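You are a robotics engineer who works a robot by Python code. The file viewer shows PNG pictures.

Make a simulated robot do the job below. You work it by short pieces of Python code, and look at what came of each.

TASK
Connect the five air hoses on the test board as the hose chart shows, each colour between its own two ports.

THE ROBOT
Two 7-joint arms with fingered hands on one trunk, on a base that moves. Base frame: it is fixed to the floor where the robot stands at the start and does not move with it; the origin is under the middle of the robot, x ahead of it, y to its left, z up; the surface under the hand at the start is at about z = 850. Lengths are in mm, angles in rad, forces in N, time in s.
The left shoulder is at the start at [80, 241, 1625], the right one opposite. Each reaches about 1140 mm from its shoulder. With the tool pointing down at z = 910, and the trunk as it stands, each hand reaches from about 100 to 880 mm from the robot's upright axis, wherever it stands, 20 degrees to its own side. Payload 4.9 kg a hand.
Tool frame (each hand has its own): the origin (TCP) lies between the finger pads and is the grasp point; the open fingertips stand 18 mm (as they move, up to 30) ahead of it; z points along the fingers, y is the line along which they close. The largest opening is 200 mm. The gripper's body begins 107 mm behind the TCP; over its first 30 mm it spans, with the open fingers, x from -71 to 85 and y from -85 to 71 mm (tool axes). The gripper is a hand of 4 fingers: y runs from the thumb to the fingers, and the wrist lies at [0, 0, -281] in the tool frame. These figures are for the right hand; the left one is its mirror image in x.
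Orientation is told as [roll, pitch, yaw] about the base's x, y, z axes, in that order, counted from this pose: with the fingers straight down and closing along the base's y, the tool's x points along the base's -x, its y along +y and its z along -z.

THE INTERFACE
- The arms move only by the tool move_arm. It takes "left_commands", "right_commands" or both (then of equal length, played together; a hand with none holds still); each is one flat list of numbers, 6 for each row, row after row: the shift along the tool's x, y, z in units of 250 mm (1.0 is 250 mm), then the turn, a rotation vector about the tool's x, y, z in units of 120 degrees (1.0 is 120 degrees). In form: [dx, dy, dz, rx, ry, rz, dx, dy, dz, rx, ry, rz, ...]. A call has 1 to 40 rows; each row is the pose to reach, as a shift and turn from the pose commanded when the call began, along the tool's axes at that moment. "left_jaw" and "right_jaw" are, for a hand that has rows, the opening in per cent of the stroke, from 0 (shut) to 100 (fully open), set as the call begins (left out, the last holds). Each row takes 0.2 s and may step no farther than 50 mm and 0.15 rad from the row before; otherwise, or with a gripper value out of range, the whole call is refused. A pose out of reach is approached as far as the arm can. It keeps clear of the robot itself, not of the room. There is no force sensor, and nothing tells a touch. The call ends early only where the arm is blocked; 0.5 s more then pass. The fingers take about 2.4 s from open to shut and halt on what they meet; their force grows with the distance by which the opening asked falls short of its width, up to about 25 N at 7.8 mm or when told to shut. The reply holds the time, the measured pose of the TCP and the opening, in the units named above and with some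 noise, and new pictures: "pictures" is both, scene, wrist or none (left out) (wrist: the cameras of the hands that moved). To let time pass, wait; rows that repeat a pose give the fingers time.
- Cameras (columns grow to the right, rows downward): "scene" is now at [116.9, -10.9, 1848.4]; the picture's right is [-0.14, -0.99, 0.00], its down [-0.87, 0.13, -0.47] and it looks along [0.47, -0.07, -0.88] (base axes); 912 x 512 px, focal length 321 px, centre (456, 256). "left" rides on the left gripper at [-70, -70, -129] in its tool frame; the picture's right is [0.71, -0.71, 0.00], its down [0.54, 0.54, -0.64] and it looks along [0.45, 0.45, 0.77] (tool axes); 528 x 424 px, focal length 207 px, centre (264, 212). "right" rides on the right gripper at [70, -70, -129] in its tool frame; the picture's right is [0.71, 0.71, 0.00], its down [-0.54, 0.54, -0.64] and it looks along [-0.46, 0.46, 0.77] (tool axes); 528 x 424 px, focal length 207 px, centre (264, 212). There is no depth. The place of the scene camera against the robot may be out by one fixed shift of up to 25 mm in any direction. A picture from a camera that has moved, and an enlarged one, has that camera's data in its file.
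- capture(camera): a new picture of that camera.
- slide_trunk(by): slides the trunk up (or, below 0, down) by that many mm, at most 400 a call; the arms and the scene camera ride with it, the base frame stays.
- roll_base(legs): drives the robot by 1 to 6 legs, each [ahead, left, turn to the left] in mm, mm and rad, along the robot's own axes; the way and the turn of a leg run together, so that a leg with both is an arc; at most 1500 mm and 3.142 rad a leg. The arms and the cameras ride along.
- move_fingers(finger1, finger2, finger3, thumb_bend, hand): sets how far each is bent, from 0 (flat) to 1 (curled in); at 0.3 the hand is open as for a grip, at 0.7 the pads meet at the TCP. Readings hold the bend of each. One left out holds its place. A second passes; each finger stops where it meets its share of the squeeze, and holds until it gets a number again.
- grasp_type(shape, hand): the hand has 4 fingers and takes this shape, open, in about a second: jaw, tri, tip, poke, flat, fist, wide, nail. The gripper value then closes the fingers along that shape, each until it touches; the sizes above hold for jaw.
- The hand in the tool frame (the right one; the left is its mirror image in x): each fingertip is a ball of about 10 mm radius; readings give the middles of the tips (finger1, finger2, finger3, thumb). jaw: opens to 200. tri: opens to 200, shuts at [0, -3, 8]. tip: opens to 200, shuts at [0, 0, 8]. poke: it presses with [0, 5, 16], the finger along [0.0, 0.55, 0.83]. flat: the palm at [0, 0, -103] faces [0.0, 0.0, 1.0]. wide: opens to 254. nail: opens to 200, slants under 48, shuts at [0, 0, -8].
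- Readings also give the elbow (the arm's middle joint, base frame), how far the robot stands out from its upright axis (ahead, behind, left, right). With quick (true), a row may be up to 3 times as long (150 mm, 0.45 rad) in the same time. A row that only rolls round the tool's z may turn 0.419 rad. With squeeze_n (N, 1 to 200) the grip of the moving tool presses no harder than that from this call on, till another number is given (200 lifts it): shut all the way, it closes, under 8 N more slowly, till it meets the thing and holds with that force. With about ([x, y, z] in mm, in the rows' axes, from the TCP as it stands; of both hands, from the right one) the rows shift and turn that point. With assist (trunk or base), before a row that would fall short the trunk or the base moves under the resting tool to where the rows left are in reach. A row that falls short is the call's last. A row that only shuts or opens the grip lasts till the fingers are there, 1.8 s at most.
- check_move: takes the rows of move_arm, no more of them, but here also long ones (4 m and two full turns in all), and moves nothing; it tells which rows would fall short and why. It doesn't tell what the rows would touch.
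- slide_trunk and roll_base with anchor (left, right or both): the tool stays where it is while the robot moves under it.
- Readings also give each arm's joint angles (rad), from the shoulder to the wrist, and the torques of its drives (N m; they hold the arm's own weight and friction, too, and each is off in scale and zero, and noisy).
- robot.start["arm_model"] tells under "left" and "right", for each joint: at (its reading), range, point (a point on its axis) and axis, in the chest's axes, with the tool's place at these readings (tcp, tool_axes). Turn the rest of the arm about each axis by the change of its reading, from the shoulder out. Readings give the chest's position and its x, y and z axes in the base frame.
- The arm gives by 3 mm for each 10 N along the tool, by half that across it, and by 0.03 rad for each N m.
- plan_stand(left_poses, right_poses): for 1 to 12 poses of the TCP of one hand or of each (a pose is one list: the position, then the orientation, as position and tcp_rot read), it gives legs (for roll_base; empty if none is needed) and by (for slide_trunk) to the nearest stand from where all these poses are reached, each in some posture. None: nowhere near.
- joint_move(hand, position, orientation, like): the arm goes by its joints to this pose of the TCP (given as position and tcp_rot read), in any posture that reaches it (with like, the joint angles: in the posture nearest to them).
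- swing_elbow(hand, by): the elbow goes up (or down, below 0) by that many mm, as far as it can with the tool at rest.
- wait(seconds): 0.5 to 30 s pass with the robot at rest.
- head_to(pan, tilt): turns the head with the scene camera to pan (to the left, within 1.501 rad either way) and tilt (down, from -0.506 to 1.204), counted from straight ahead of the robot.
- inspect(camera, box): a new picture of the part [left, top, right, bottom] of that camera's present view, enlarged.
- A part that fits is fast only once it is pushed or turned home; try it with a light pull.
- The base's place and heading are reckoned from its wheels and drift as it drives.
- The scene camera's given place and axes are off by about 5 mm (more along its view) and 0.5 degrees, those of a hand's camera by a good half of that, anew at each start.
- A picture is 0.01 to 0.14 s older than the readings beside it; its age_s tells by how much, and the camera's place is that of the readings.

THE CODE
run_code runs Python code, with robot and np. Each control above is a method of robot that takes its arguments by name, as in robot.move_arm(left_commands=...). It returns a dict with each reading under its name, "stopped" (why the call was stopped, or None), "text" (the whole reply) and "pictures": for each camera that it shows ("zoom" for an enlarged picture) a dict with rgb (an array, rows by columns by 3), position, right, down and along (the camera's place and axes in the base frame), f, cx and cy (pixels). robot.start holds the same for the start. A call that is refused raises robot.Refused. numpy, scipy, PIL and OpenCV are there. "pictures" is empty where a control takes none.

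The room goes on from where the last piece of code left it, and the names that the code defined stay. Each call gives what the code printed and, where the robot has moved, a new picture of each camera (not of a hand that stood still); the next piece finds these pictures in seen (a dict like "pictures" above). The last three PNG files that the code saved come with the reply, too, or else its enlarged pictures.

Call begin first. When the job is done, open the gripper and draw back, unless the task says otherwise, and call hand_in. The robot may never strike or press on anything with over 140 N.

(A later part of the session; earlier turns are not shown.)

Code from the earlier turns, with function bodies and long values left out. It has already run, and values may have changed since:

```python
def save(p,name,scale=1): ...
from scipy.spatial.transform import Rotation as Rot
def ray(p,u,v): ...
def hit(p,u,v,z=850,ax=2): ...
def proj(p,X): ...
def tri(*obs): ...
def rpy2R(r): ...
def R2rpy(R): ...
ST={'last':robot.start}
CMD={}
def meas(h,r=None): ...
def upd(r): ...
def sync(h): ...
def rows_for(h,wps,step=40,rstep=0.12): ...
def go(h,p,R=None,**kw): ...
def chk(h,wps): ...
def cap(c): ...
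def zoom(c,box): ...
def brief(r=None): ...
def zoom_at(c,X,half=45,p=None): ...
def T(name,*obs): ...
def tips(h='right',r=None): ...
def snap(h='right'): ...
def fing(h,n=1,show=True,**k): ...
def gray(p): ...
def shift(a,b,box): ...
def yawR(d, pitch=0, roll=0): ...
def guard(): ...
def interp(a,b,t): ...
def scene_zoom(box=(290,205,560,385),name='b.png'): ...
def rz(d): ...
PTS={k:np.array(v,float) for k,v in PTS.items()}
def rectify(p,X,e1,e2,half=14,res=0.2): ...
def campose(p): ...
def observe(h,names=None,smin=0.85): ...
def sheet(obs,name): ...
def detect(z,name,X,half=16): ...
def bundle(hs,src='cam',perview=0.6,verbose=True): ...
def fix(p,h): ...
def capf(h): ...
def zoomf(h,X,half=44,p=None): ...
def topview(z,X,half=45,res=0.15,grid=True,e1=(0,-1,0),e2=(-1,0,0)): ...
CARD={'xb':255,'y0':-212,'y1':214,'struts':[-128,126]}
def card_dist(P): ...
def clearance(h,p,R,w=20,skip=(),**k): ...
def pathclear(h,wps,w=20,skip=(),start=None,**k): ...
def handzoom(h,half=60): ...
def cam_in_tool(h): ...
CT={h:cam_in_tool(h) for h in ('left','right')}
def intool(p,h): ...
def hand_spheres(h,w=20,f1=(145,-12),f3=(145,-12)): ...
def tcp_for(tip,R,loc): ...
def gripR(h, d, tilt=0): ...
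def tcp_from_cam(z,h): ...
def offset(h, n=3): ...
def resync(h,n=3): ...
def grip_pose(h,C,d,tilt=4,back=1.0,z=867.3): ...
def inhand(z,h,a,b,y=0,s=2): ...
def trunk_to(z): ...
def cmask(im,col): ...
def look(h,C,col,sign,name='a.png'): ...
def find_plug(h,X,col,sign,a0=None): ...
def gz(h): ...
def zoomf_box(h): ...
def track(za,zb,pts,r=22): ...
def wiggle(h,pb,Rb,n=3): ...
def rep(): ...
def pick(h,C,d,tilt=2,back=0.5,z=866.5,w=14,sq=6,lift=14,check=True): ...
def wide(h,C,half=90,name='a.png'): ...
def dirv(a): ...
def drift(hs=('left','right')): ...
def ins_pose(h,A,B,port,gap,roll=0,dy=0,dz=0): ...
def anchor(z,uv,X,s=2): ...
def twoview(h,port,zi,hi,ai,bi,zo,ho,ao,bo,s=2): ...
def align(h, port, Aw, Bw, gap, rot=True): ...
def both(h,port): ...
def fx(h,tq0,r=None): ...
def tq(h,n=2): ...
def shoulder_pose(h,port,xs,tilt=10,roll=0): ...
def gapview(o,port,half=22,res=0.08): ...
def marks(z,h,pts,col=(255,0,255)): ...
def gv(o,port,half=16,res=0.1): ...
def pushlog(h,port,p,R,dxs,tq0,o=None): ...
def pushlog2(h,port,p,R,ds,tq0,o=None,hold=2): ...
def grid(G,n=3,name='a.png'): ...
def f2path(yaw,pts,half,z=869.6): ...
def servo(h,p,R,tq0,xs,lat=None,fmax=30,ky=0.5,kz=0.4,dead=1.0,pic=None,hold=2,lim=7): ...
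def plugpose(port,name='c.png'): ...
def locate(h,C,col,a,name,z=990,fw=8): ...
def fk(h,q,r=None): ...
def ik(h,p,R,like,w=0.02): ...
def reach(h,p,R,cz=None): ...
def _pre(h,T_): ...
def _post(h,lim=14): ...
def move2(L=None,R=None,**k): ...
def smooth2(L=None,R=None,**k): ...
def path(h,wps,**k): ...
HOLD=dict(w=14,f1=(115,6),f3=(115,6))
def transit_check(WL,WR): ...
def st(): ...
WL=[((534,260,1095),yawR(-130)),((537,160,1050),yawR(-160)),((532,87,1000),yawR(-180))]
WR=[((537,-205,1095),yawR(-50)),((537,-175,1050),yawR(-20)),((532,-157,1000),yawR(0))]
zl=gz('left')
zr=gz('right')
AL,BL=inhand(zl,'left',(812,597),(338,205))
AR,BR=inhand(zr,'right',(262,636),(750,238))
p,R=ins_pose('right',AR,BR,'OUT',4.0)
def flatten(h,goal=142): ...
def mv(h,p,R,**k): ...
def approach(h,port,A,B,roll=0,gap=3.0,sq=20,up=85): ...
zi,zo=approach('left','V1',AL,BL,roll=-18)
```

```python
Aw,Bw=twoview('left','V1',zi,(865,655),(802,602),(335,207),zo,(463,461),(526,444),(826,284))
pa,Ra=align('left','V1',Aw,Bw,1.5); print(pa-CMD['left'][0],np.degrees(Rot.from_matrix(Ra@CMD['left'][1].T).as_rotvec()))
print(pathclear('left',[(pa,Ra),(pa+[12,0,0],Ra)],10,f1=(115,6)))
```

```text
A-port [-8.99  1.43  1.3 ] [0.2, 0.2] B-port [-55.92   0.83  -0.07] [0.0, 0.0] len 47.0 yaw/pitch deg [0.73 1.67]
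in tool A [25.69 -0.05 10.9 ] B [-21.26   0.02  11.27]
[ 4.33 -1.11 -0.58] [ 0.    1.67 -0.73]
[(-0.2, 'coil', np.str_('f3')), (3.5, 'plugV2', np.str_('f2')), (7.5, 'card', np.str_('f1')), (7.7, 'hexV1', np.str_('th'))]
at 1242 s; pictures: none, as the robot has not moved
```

```python
pa,Ra=align('left','V1',Aw,Bw,1.5,rot=False)
def stage1(h,port,pa,Ra,xs=(3,6,9,11,13,14.5,16),fmax=8.3):
    mv(h,pa,Ra,step=2,hold=2); tq0=tq(h,2)
    crop=(lambda z:np.asarray(z['rgb'])[150:,200:]) if h=='left' else (lambda z:np.asarray(z['rgb'])[150:,:328])
    G=[crop(gz(h))]
    lat,G2=servo(h,pa,Ra,tq0,xs,fmax=fmax,dead=1.3,pic=lambda:crop(gz(h)))
    grid(G+G2,4); o='right' if h=='left' else 'left'; save(zoomf(o,PTS[port]-[12,0,0],44),'b.png',2); return lat,tq0
lat,tq0=stage1('left','V1',pa,Ra)
```

```text
left at [532.4  90.1 905. ] err [ 0.31  0.86 -1.27] rerr [-2.  2. -1.] elbow [132.4, 174.2, 1310.5] q [ 0.84  0.04 -0.84  1.3   0.35 -1.32 -1.66]
dx 3 lat [0. 0.] trav [ 2.3 -0.6  0.5] F [0.1 0.4 0.4] tips [ 0.  14.2  7.1] [  0.7 -13.7   6.9] mid [534.9  86.2 900.2]
dx 6 lat [0. 0.] trav [ 5.3  1.5 -0.6] F [-0.2  0.6  0.3] tips [-0.2  5.6  2.7] [ 0.2 -8.2  3.6] mid [537.5  91.  902.3]
dx 9 lat [0. 0.] trav [9.5 0.4 0.5] F [-0.  -0.   0.4] tips [-0.2  5.6  2.7] [ 0.2 -8.2  3.6] mid [541.7  89.9 903.4]
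dx 11 lat [0. 0.] trav [11.5  0.5 -1.9] F [-0.   0.5  0.6] tips [-0.2  5.6  2.7] [ 0.2 -8.2  3.6] mid [543.7  90.  901. ]
dx 13 lat [0. 0.] trav [12.7  0.4 -0.5] F [0.1 0.8 1. ] tips [-0.2  5.6  2.7] [ 0.2 -8.2  3.6] mid [544.9  89.9 902.4]
dx 14.5 lat [0. 0.] trav [13.7 -0.5 -1.5] F [0.2 0.6 0.7] tips [-0.2  5.6  2.7] [ 0.2 -8.2  3.6] mid [545.9  89.  901.4]
dx 16 lat [0. 0.] trav [16.6 -1.3 -1.6] F [0.2 0.1 0.1] tips [-0.2  5.6  2.7] [ 0.2 -8.2  3.6] mid [548.8  88.2 901.3]
at 1251 s; pictures: scene, left, a.png, b.png
```

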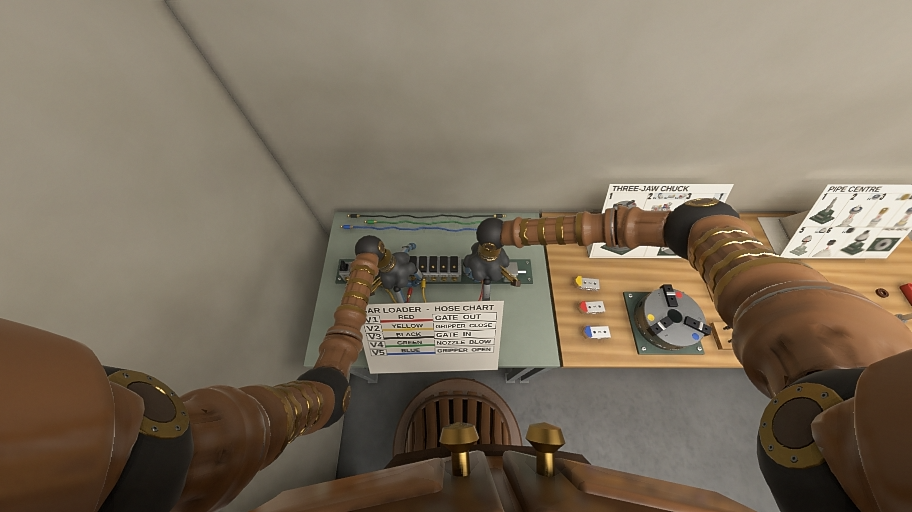

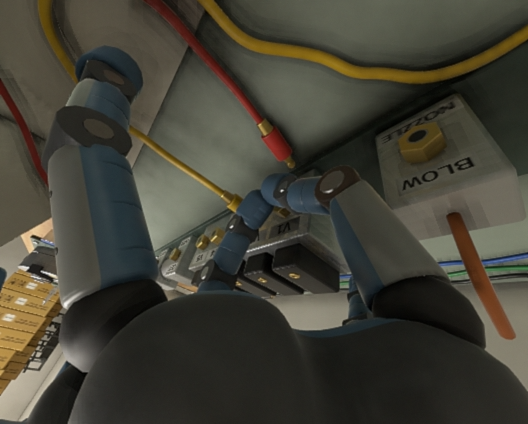

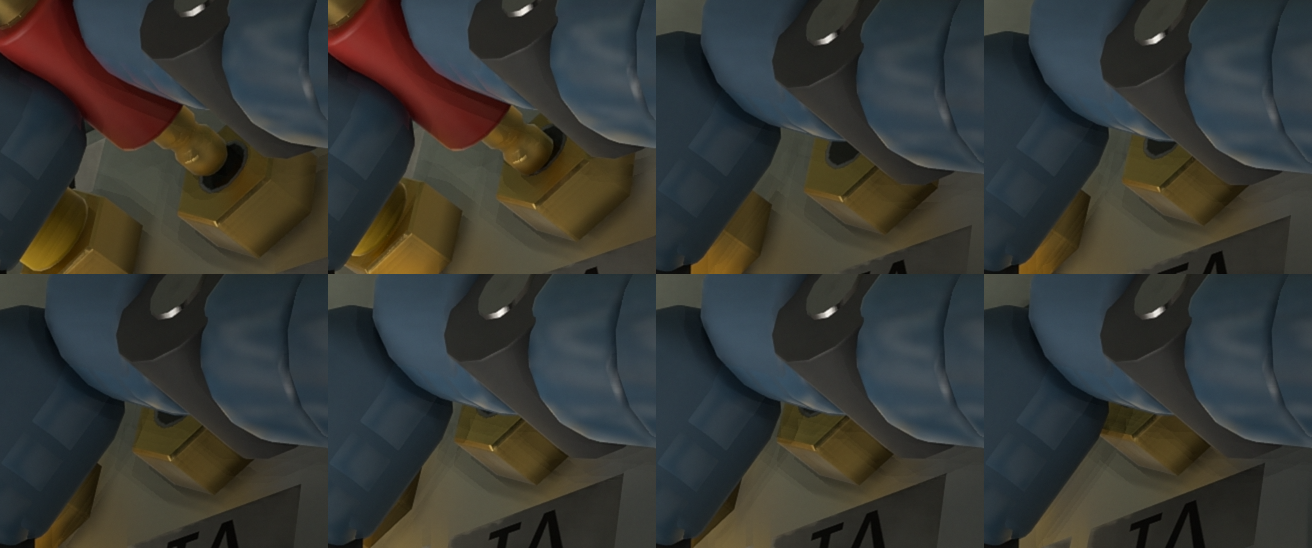

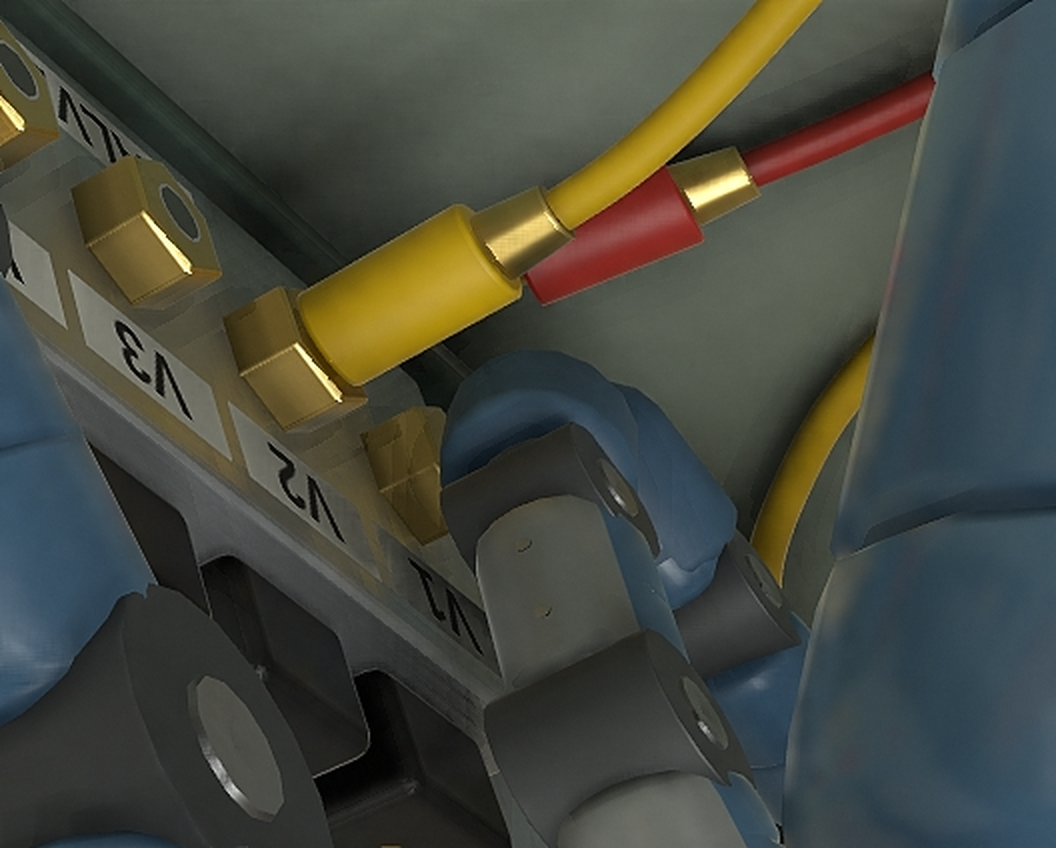

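```python
p,R=CMD['left']
path('left',[(p+[-6,0,6],R),(p+[-6,5,60],R)],step=12,jaw=11,squeeze_n=30,verbose=False)
move2(L=((545,85,1005),yawR(-190,pitch=0)),hold=1); wide('left',(500,100),110,'a.png')
tips('right'); zr=gz('right'); save(zr,'b.png',2)
```

```text
left at [ 545.9   85.5 1004.3] err [ 0.9  0.5 -0.7] rerr [-0. -2. -2.] elbow [133.3, 168.2, 1314.6] q [ 0.72  0.04 -0.92  1.58  0.03 -1.6  -1.55]
tip 12.0 [0.22, 0.69, 0.26, 0.68] [[121.5, -0.1, 5.2], [-0.2, 13.7, 6.7], [-116.1, 0.1, 5.6], [-0.1, -14.5, 6.6]]
at 1255 s; pictures: scene, left, a.png, b.png
```

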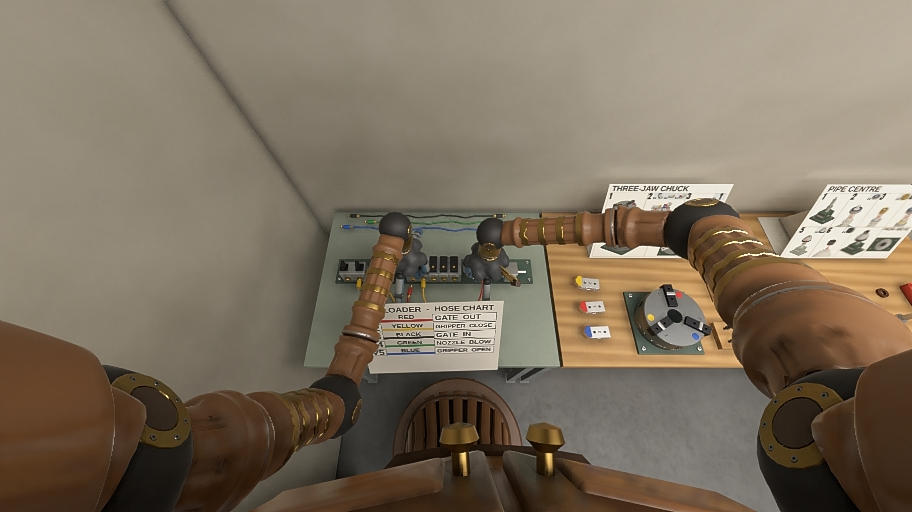

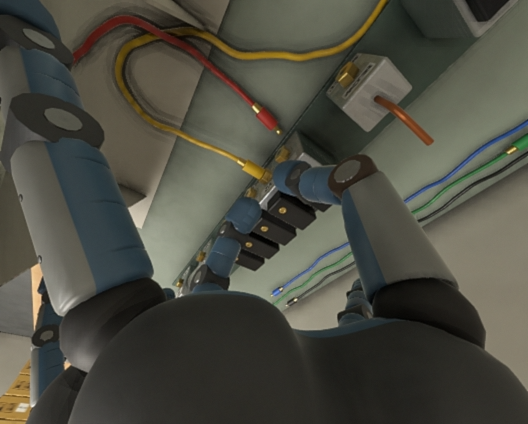

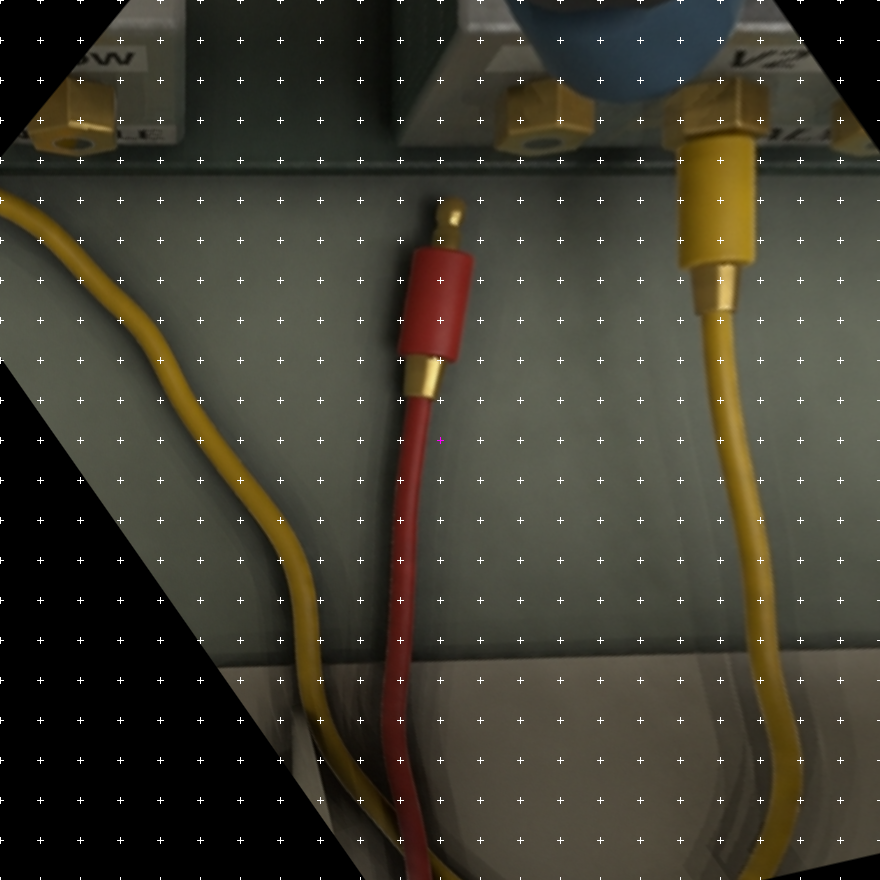

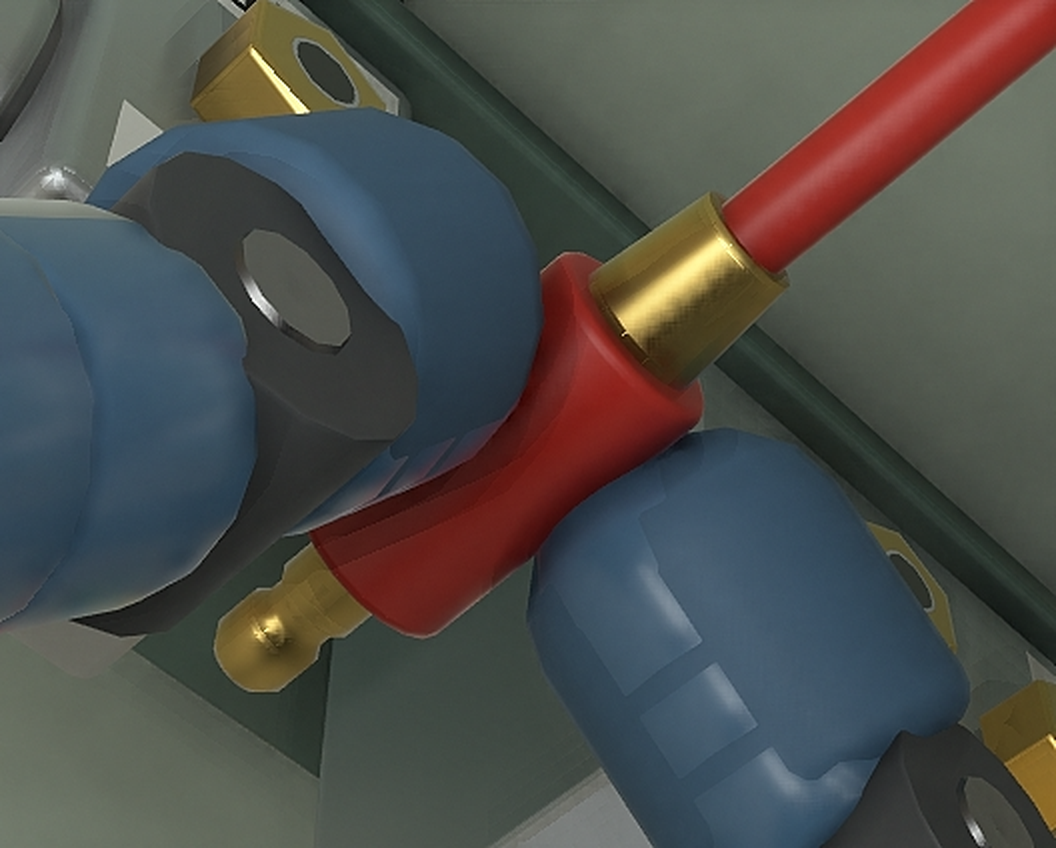

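```python
def obs_pose(o,p,X,px=None,yaw=None):
    px=px or ((190,200) if o=='left' else (338,200)); R=yawR((-180 if o=='left' else 0) if yaw is None else yaw); p=np.array(p,float)
    c,A=CT[o]; v=A@np.array([(px[0]-264)/207,(px[1]-212)/207,1]); v/=np.linalg.norm(v)
    for i in range(12):
        t=np.array(X)-(p+R@c); t/=np.linalg.norm(t); ax=np.cross(R@v,t); R=Rot.from_rotvec(ax).as_matrix()@R
    return p,R
print(CT['left'])
p,R=obs_pose('left',(550,50,1010),PTS['OUT']-[20,0,0]); print(np.degrees(Rot.from_matrix(R@yawR(-180).T).as_rotvec()),p+R@CT['left'][0],pathclear('left',[(p,R)],22))
AR,BR=inhand(zr,'right',(266,640),(750,234)); AR=AR+[1.2,0,-1.2]; BR=BR+[0,0,-0.5]
p2,R2=ins_pose('right',AR,BR,'OUT',3.0); print(p2,pathclear('right',[(p2,R2),(p2+[14,0,0],R2)],start=(p2+[0,0,90],R2),**HOLD))
```

```text
(array([ -70.75,  -68.37, -132.88]), array([[ 0.71,  0.55,  0.45],
       [-0.71,  0.54,  0.45],
       [ 0.  , -0.64,  0.77]]))
[-13.09  -2.27  -0.81] [ 475.57  147.39 1120.97] [(3.7, 'card', np.str_('f1')), (46.0, 'coil', np.str_('th')), (63.7, 'man', np.str_('th')), (70.4, 'tube', np.str_('th'))]
right A [-27.77   0.    10.45] B [20.6   0.   11.92] len 48.4 nipple-up deg 1.7
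[ 529.53 -157.09  906.46] [(3.7, 'cylO', np.str_('f3')), (9.6, 'hexOUT', np.str_('f2')), (15.0, 'card', np.str_('f1')), (19.0, 'barrel', np.str_('f3'))]
at 1255 s; pictures: none, as the robot has not moved
```

```python
p,R=obs_pose('left',(570,50,1005),PTS['OUT']-[20,0,0]); print(clearance('left',p,R,22)[:3]); move2(L=(p,R),verbose=False)
def approach(h,port,A,B,roll=0,gap=3.0,flat=True,up=85):
    p,R=ins_pose(h,A,B,port,gap,roll=roll)
    print(pathclear(h,[(p+[0,0,up],R)],**HOLD),pathclear(h,[(p,R),(p+[14,0,0],R)],12,f1=(115,6),start=(p+[0,0,up],R)))
    smooth2(**{'L' if h=='left' else 'R':(p+[0,0,up],R)},vmax=12,wmax=0.06); resync(h,2)
    if flat: flatten(h)
    smooth2(**{'L' if h=='left' else 'R':(p+[-1,0,12],R)},vmax=15); mv(h,p,R,step=4,hold=2); upd(robot.wait(seconds=0.5))
    zi,zo=both(h,port); save(zi,'a.png',2); save(zo,'b.png',2); tips(h); return zi,zo
zi,zo=approach('right','OUT',AR,BR,flat=False)
```

```text
[(34.1, 'coil', np.str_('th')), (51.1, 'card', np.str_('f1')), (54.7, 'man', np.str_('th'))]
[(17.5, 'card', np.str_('f1')), (46.7, 'cylO', np.str_('f3')), (60.0, 'barrel', np.str_('f3')), (73.9, 'hexOUT', np.str_('f2'))] [(9.3, 'hexOUT', np.str_('f2')), (15.0, 'card', np.str_('f1')), (19.7, 'cylO', np.str_('f2')), (22.8, 'barrel', np.str_('th'))]
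right at [ 529.7 -156.1  905.7] err [ 0.17  0.99 -0.76] rerr [ 5. -1.  1.] elbow [385.9, -440.3, 1454.5] q [ 0.47  0.87 -2.13  1.23  0.99 -0.94 -0.42]
tip 11.0 [0.22, 0.69, 0.26, 0.68] [[121.5, -0.1, 5.2], [-0.2, 13.9, 8.4], [-116.1, 0.1, 5.6], [-0.1, -14.5, 6.6]]
at 1263 s; pictures: scene, right, left, a.png, b.png
```

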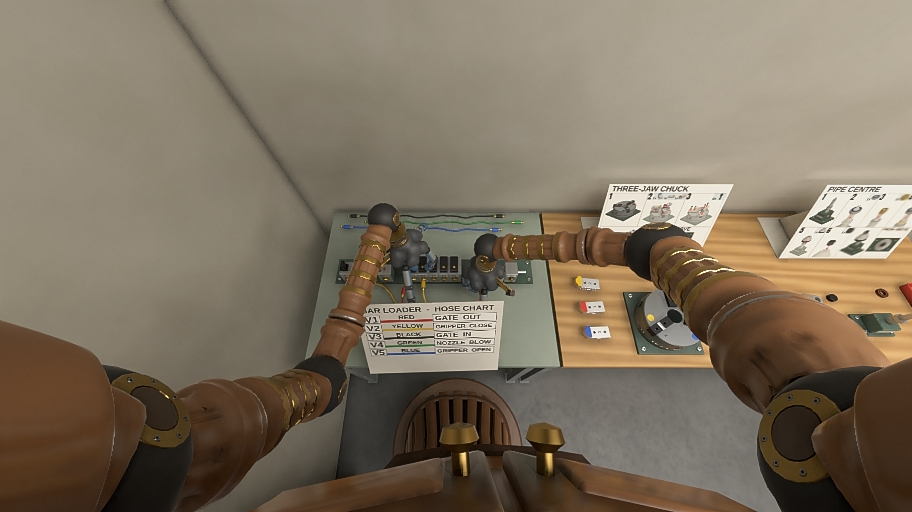

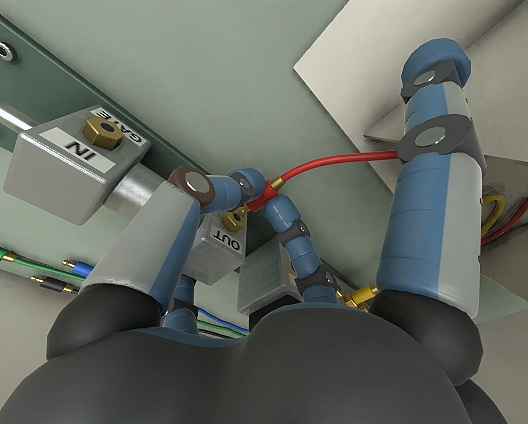

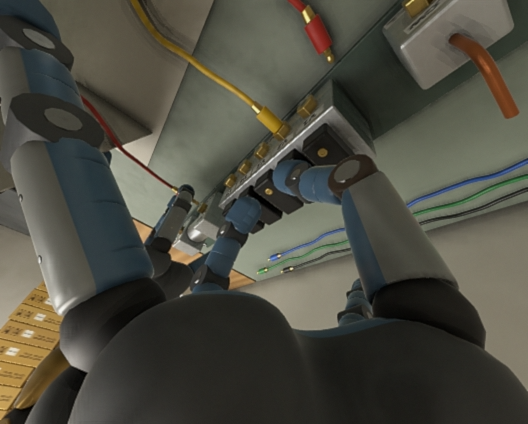

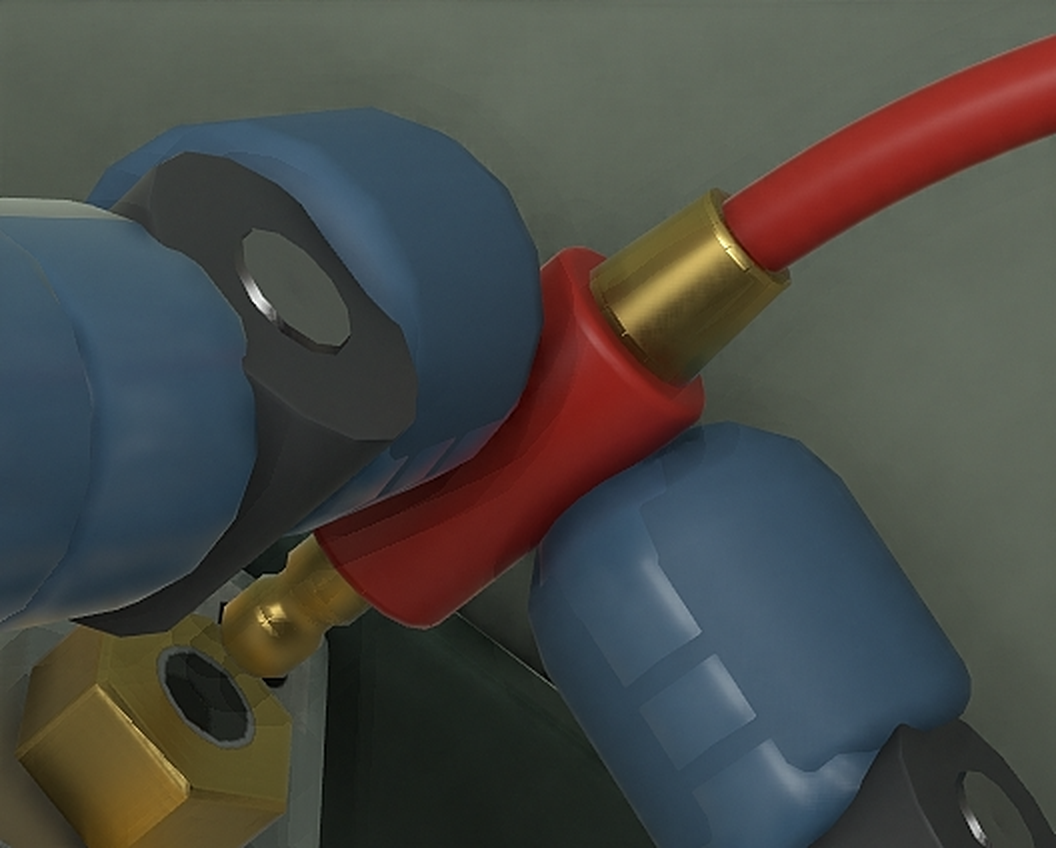

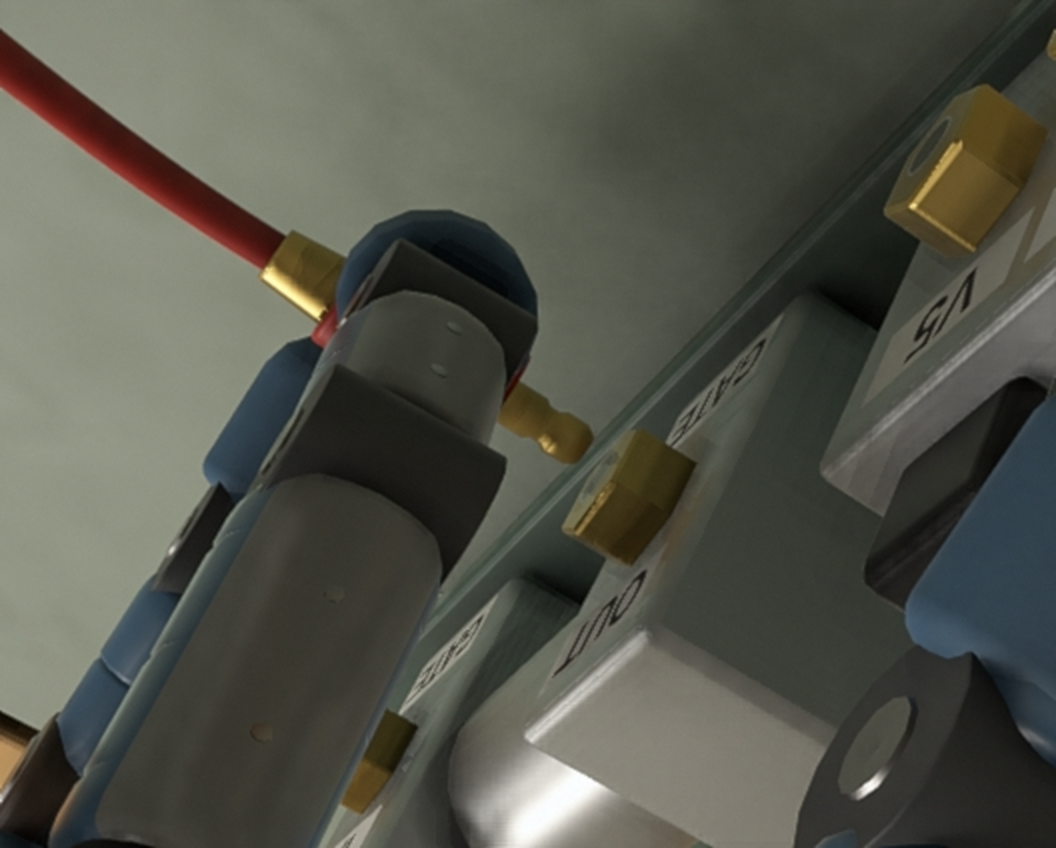

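```python
Aw,Bw=twoview('right','OUT',zi,(206,697),(273,626),(752,230),zo,(596,478),(567,439),(278,251))
pa,Ra=align('right','OUT',Aw,Bw,0.8); print(pa-CMD['right'][0],np.degrees(Rot.from_matrix(Ra@CMD['right'][1].T).as_rotvec()))
print(pathclear('right',[(pa,Ra),(pa+[12,0,0],Ra)],**HOLD))
```

```text
A-port [-6.52  0.56 -2.92] [0.1, 0.1] B-port [-53.38   1.62  -3.61] [0.0, 0.0] len 46.9 yaw/pitch deg [-1.29  0.84]
in tool A [-26.19  -0.75  10.  ] B [20.59  0.29 12.79]
[ 2.44 -1.14  3.31] [0.   0.84 1.29]
[(3.7, 'cylO', np.str_('f3')), (9.3, 'hexOUT', np.str_('f2')), (15.0, 'card', np.str_('f1')), (19.0, 'barrel', np.str_('f3'))]
at 1263 s; pictures: none, as the robot has not moved
```

```python
def cropf(h): return (lambda z:np.asarray(z['rgb'])[150:,200:]) if h=='left' else (lambda z:np.asarray(z['rgb'])[150:,:328])
def stage1a(h,port,pa,Ra,xs=(2,4,6,7.5)):
    mv(h,pa,Ra,step=2,hold=2); tq0=tq(h,2); crop=cropf(h); G=[crop(gz(h))]
    lat,G2=servo(h,pa,Ra,tq0,xs,fmax=2.8,dead=1.3,pic=lambda:crop(gz(h)))
    grid(G+G2,3); o='right' if h=='left' else 'left'; save(zoomf(o,PTS[port]-[12,0,0],44),'b.png',2); return lat,tq0
lat,tq0=stage1a('right','OUT',pa,Ra)
```

```text
right at [ 532.3 -156.4  908.8] err [ 0.33  1.83 -0.97] rerr [ 2. -2. -1.] elbow [387.9, -434.7, 1454.4] q [ 0.46  0.87 -2.12  1.22  1.02 -0.95 -0.46]
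dx 2 lat [0. 0.] trav [ 1.4  0.5 -1.8] F [ 0.3 -0.   0.5] tips [-1.1 13.7  7.3] [  0.5 -13.6   7.8] mid [ 533.3 -157.6  900.4]
dx 4 lat [0. 0.] trav [ 4.1  0.4 -1.8] F [0.5 1.  0.5] tips [0.1 9.1 9. ] [-0.5 -8.4  9.4] mid [ 535.7 -157.4  898.8]
dx 6 lat [0. 0.] trav [ 6.5  1.1 -1.4] F [0.1 0.5 1.2] tips [0.  7.7 8.5] [-0.1 -6.9  8.8] mid [ 538.  -156.7  899.8]
dx 7.5 lat [0. 0.] trav [ 7.5  2.5 -1.9] F [0.3 0.4 2. ] tips [0.  7.7 8.5] [-0.1 -6.9  8.8] mid [ 539.  -155.3  899.3]
at 1269 s; pictures: scene, right, a.png, b.png
```

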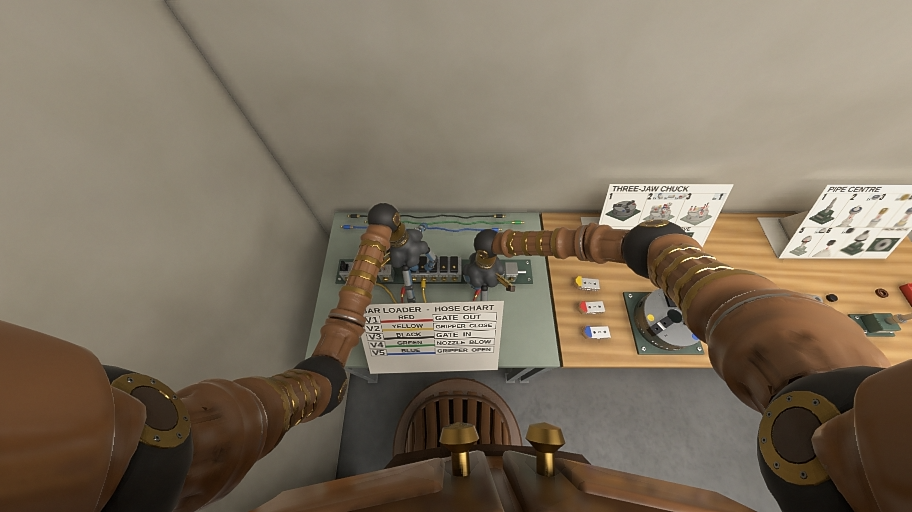

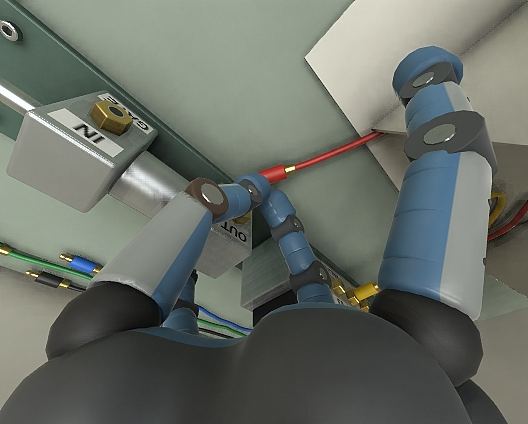

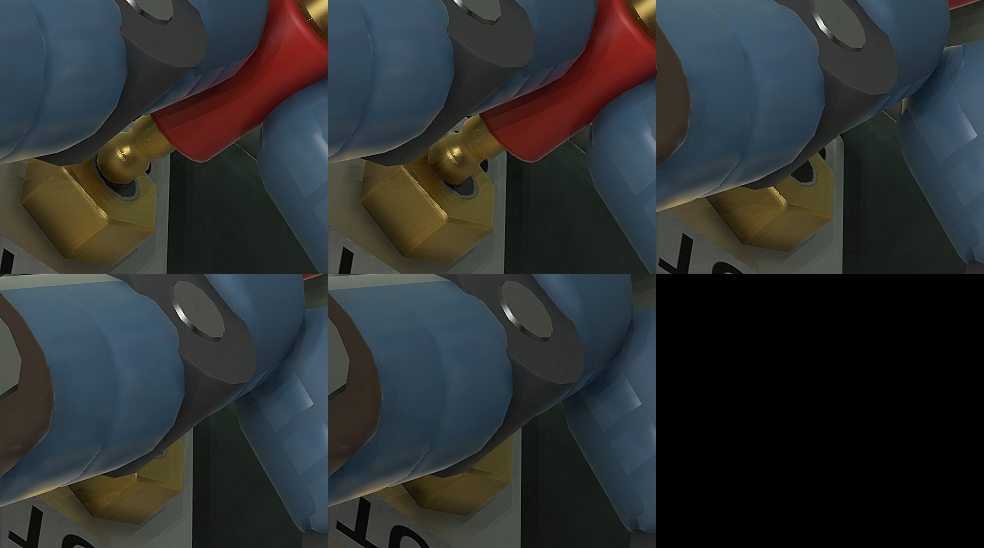

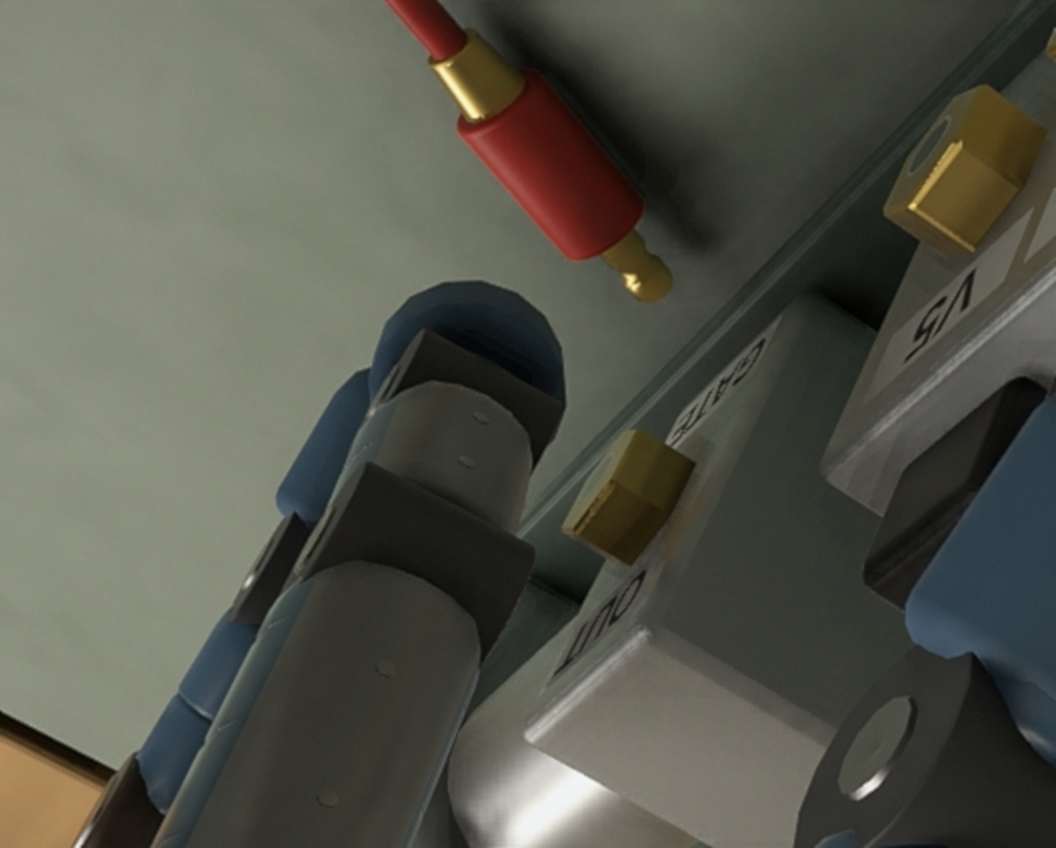

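```python
p,R=CMD['right']
path('right',[(p+[-5,0,6],R),(p+[0,0,60],R)],step=12,jaw=11,squeeze_n=30,verbose=False)
move2(R=((560,-160,1020),yawR(0)),hold=1,verbose=False); wide('right',(510,-140),100,'c.png')
r=upd(robot.grasp_type(shape='nail',hand='right')); tips('right'); print(r['right_position'])
```

```text
nail 189.0 [0.0, 0.31, 0.0, 0.32] [[146.8, 0.4, -12.8], [0.2, 106.8, 8.9], [-146.0, 0.3, -12.8], [0.5, -108.8, 8.7]]
[559.0, -159.7, 1019.0]
at 1273 s; pictures: scene, right, c.png
```

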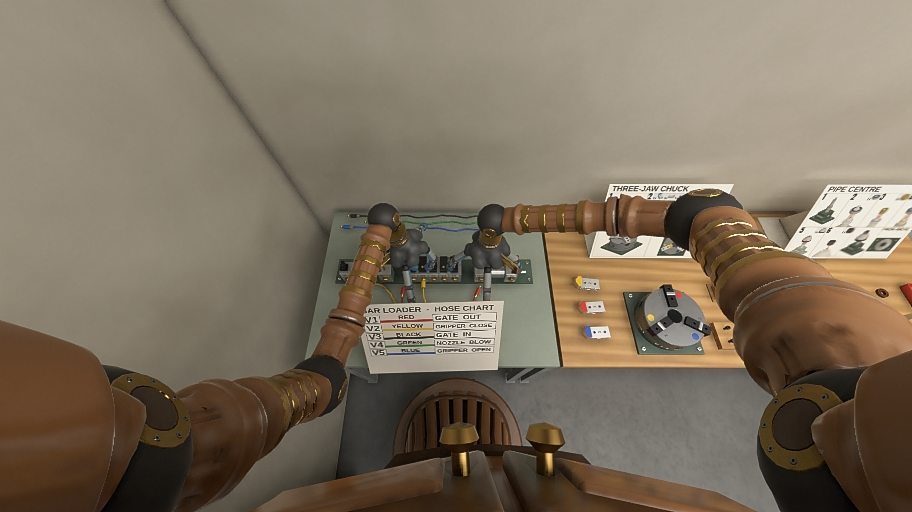

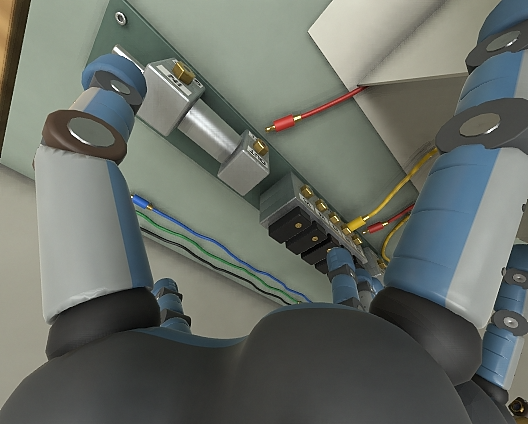

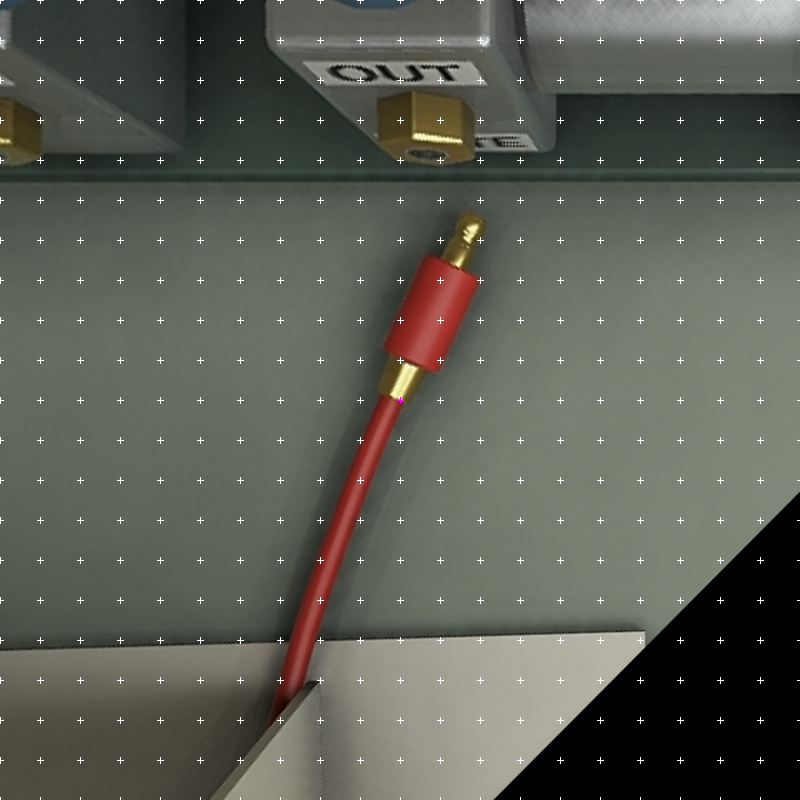

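```python
p,R=CMD['right']; G=[];H=[]
pl,Rl=obs_pose('left',(570,70,1005),p+[0,0,0]); print(clearance('left',pl,Rl,22)[:2], np.degrees(Rot.from_matrix(Rl@yawR(-180).T).as_rotvec()))
for j in (24,16,12,7,0):
    go('right',p,R,jaw=j,hold=1,verbose=False,squeeze_n=10); upd(robot.wait(seconds=1.5 if j==24 else 0.6)); tips('right'); G.append(np.asarray(gz('right')['rgb']))
    if j==12: save(capf('right'),'b.png',2)
grid(G,3)
```

```text
[(26.4, 'coil', np.str_('th')), (30.5, 'tube', np.str_('th'))] [-45.67  -8.33  -2.46]
nail 48.5 [0.0, 0.65, 0.0, 0.54] [[146.9, -0.5, -12.8], [-0.3, 34.0, -8.7], [-145.8, -0.5, -13.8], [0.3, -34.5, -8.2]]
nail 32.0 [0.0, 0.7, 0.0, 0.59] [[145.6, -0.3, -13.6], [-0.1, 24.6, -7.3], [-145.9, -0.3, -13.8], [0.2, -24.8, -7.7]]
nail 24.5 [0.0, 0.71, 0.0, 0.6] [[142.9, -0.1, -9.6], [0.2, 22.4, -7.6], [-146.1, 0.1, -14.7], [0.0, -21.9, -7.3]]
nail 14.1 [0.0, 0.73, 0.0, 0.62] [[145.4, 0.3, -12.3], [-0.5, 15.7, -7.4], [-144.7, 0.4, -11.9], [-0.1, -17.2, -8.4]]
nail 0.2 [0.16, 0.75, 0.17, 0.65] [[127.9, 0.2, 0.5], [-0.8, 7.4, -7.4], [-127.4, 0.3, 0.6], [-0.7, -6.2, -8.0]]
at 1286 s; pictures: scene, right, b.png, a.png
```

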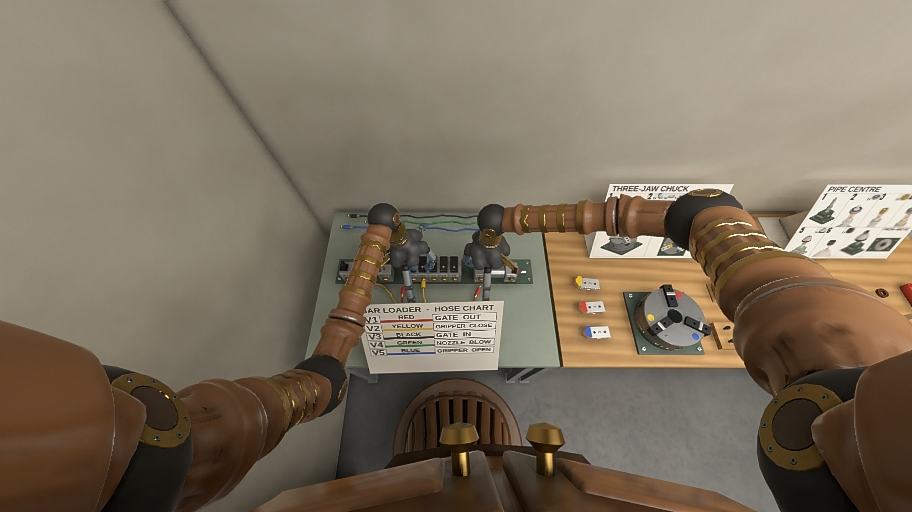

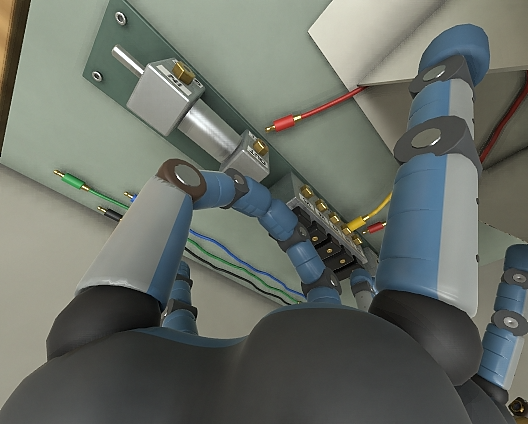

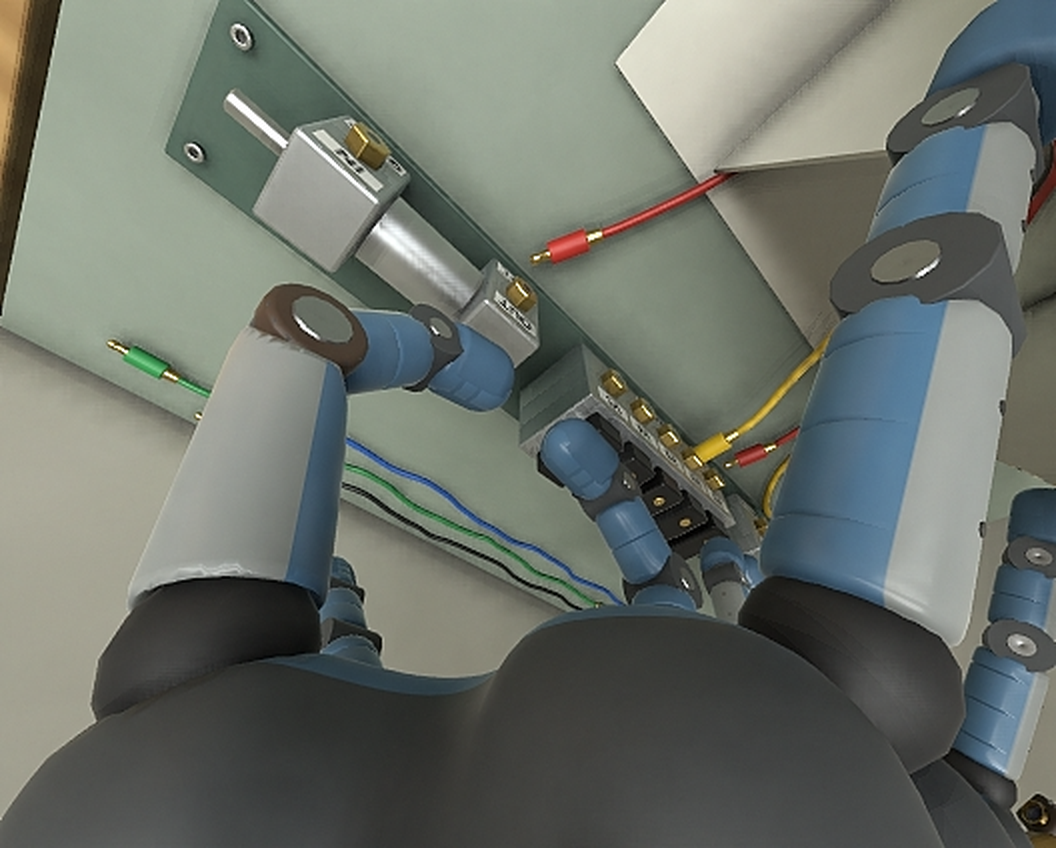

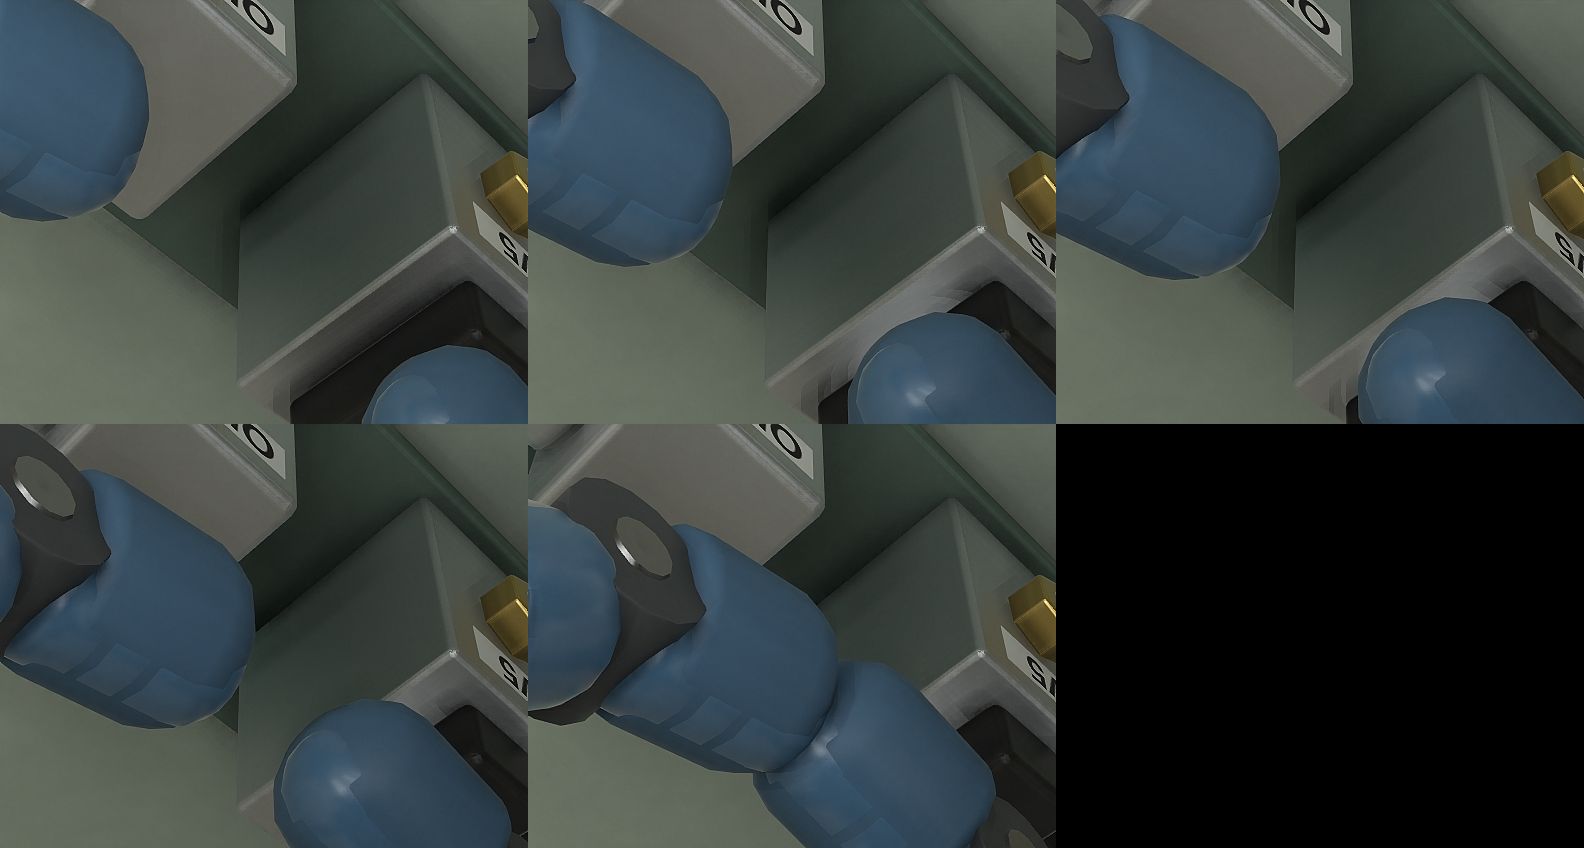

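```python
r=upd(robot.grasp_type(shape='tip',hand='right')); go('right',*CMD['right'],jaw=12,hold=1,squeeze_n=30,verbose=False); upd(robot.wait(seconds=1.0)); tips('right')
CR,dR,im=find_plug('right',(532,-148),'red',1,a0=-23); save(dict(rgb=im),'a.png')
CARD['struts']=[-121,131]
for a in (-23,-28,-33):
    for t in (2,4,6):
        p,R=grip_pose('right',CR,dirv(a),t,1,866.5)
        print(a,t,pathclear('right',[(p,R)],24,start=(p+[0,0,100],R),skip=('table',))[:3],clearance('right',p,R,14,f1=(120,4),f3=(120,4),skip=('table',))[:2])
```

```text
tip 24.7 [0.0, 0.65, 0.0, 0.65] [[142.9, 0.1, -11.2], [-0.2, 21.6, 8.1], [-146.3, 0.7, -12.8], [0.5, -21.9, 7.2]]
right red centre [ 531.62 -147.88  857.5 ] dir -24.5 score 0.98
-23 2 [(-3.7, 'cylO', np.str_('f3')), (0.6, 'barrel', np.str_('f3')), (1.6, 'card', np.str_('f1'))] [(-7.0, 'barrel', np.str_('f3')), (-6.6, 'cylO', np.str_('f3'))]
-23 4 [(-3.2, 'cylO', np.str_('f3')), (1.4, 'barrel', np.str_('f3')), (1.4, 'card', np.str_('f1'))] [(-6.3, 'barrel', np.str_('f3')), (-5.5, 'cylO', np.str_('f3'))]
-23 6 [(-2.1, 'cylO', np.str_('f3')), (0.4, 'card', np.str_('cam')), (3.0, 'barrel', np.str_('f3'))] [(-8.2, 'barrel', np.str_('f3')), (-6.4, 'cylO', np.str_('f3'))]
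-28 2 [(-2.7, 'barrel', np.str_('f3')), (1.7, 'man', np.str_('f2')), (2.8, 'cylO', np.str_('f3'))] [(-9.5, 'barrel', np.str_('f3')), (-1.8, 'plate', np.str_('f3'))]
-28 4 [(-0.9, 'barrel', np.str_('f3')), (0.6, 'card', np.str_('cam')), (3.2, 'man', np.str_('f2'))] [(-10.1, 'barrel', np.str_('f3')), (0.7, 'cylO', np.str_('f3'))]
-28 6 [(-1.6, 'card', np.str_('cam')), (0.1, 'barrel', np.str_('f3')), (4.1, 'cylO', np.str_('f3'))] [(-11.1, 'barrel', np.str_('f3')), (1.2, 'cylO', np.str_('f3'))]
-33 2 [(-5.3, 'barrel', np.str_('f3')), (-2.4, 'man', np.str_('f2')), (1.4, 'card', np.str_('cam'))] [(-11.6, 'barrel', np.str_('f3')), (-1.8, 'plate', np.str_('f3'))]
-33 4 [(-4.7, 'barrel', np.str_('f3')), (-1.3, 'man', np.str_('f2')), (-0.8, 'card', np.str_('cam'))] [(-11.6, 'barrel', np.str_('f3')), (2.3, 'man', np.str_('f2'))]
-33 6 [(-2.9, 'barrel', np.str_('f3')), (-2.9, 'card', np.str_('cam')), (-0.1, 'man', np.str_('f2'))] [(-11.4, 'barrel', np.str_('f3')), (3.2, 'man', np.str_('f2'))]
at 1292 s; pictures: scene, right, a.png
```

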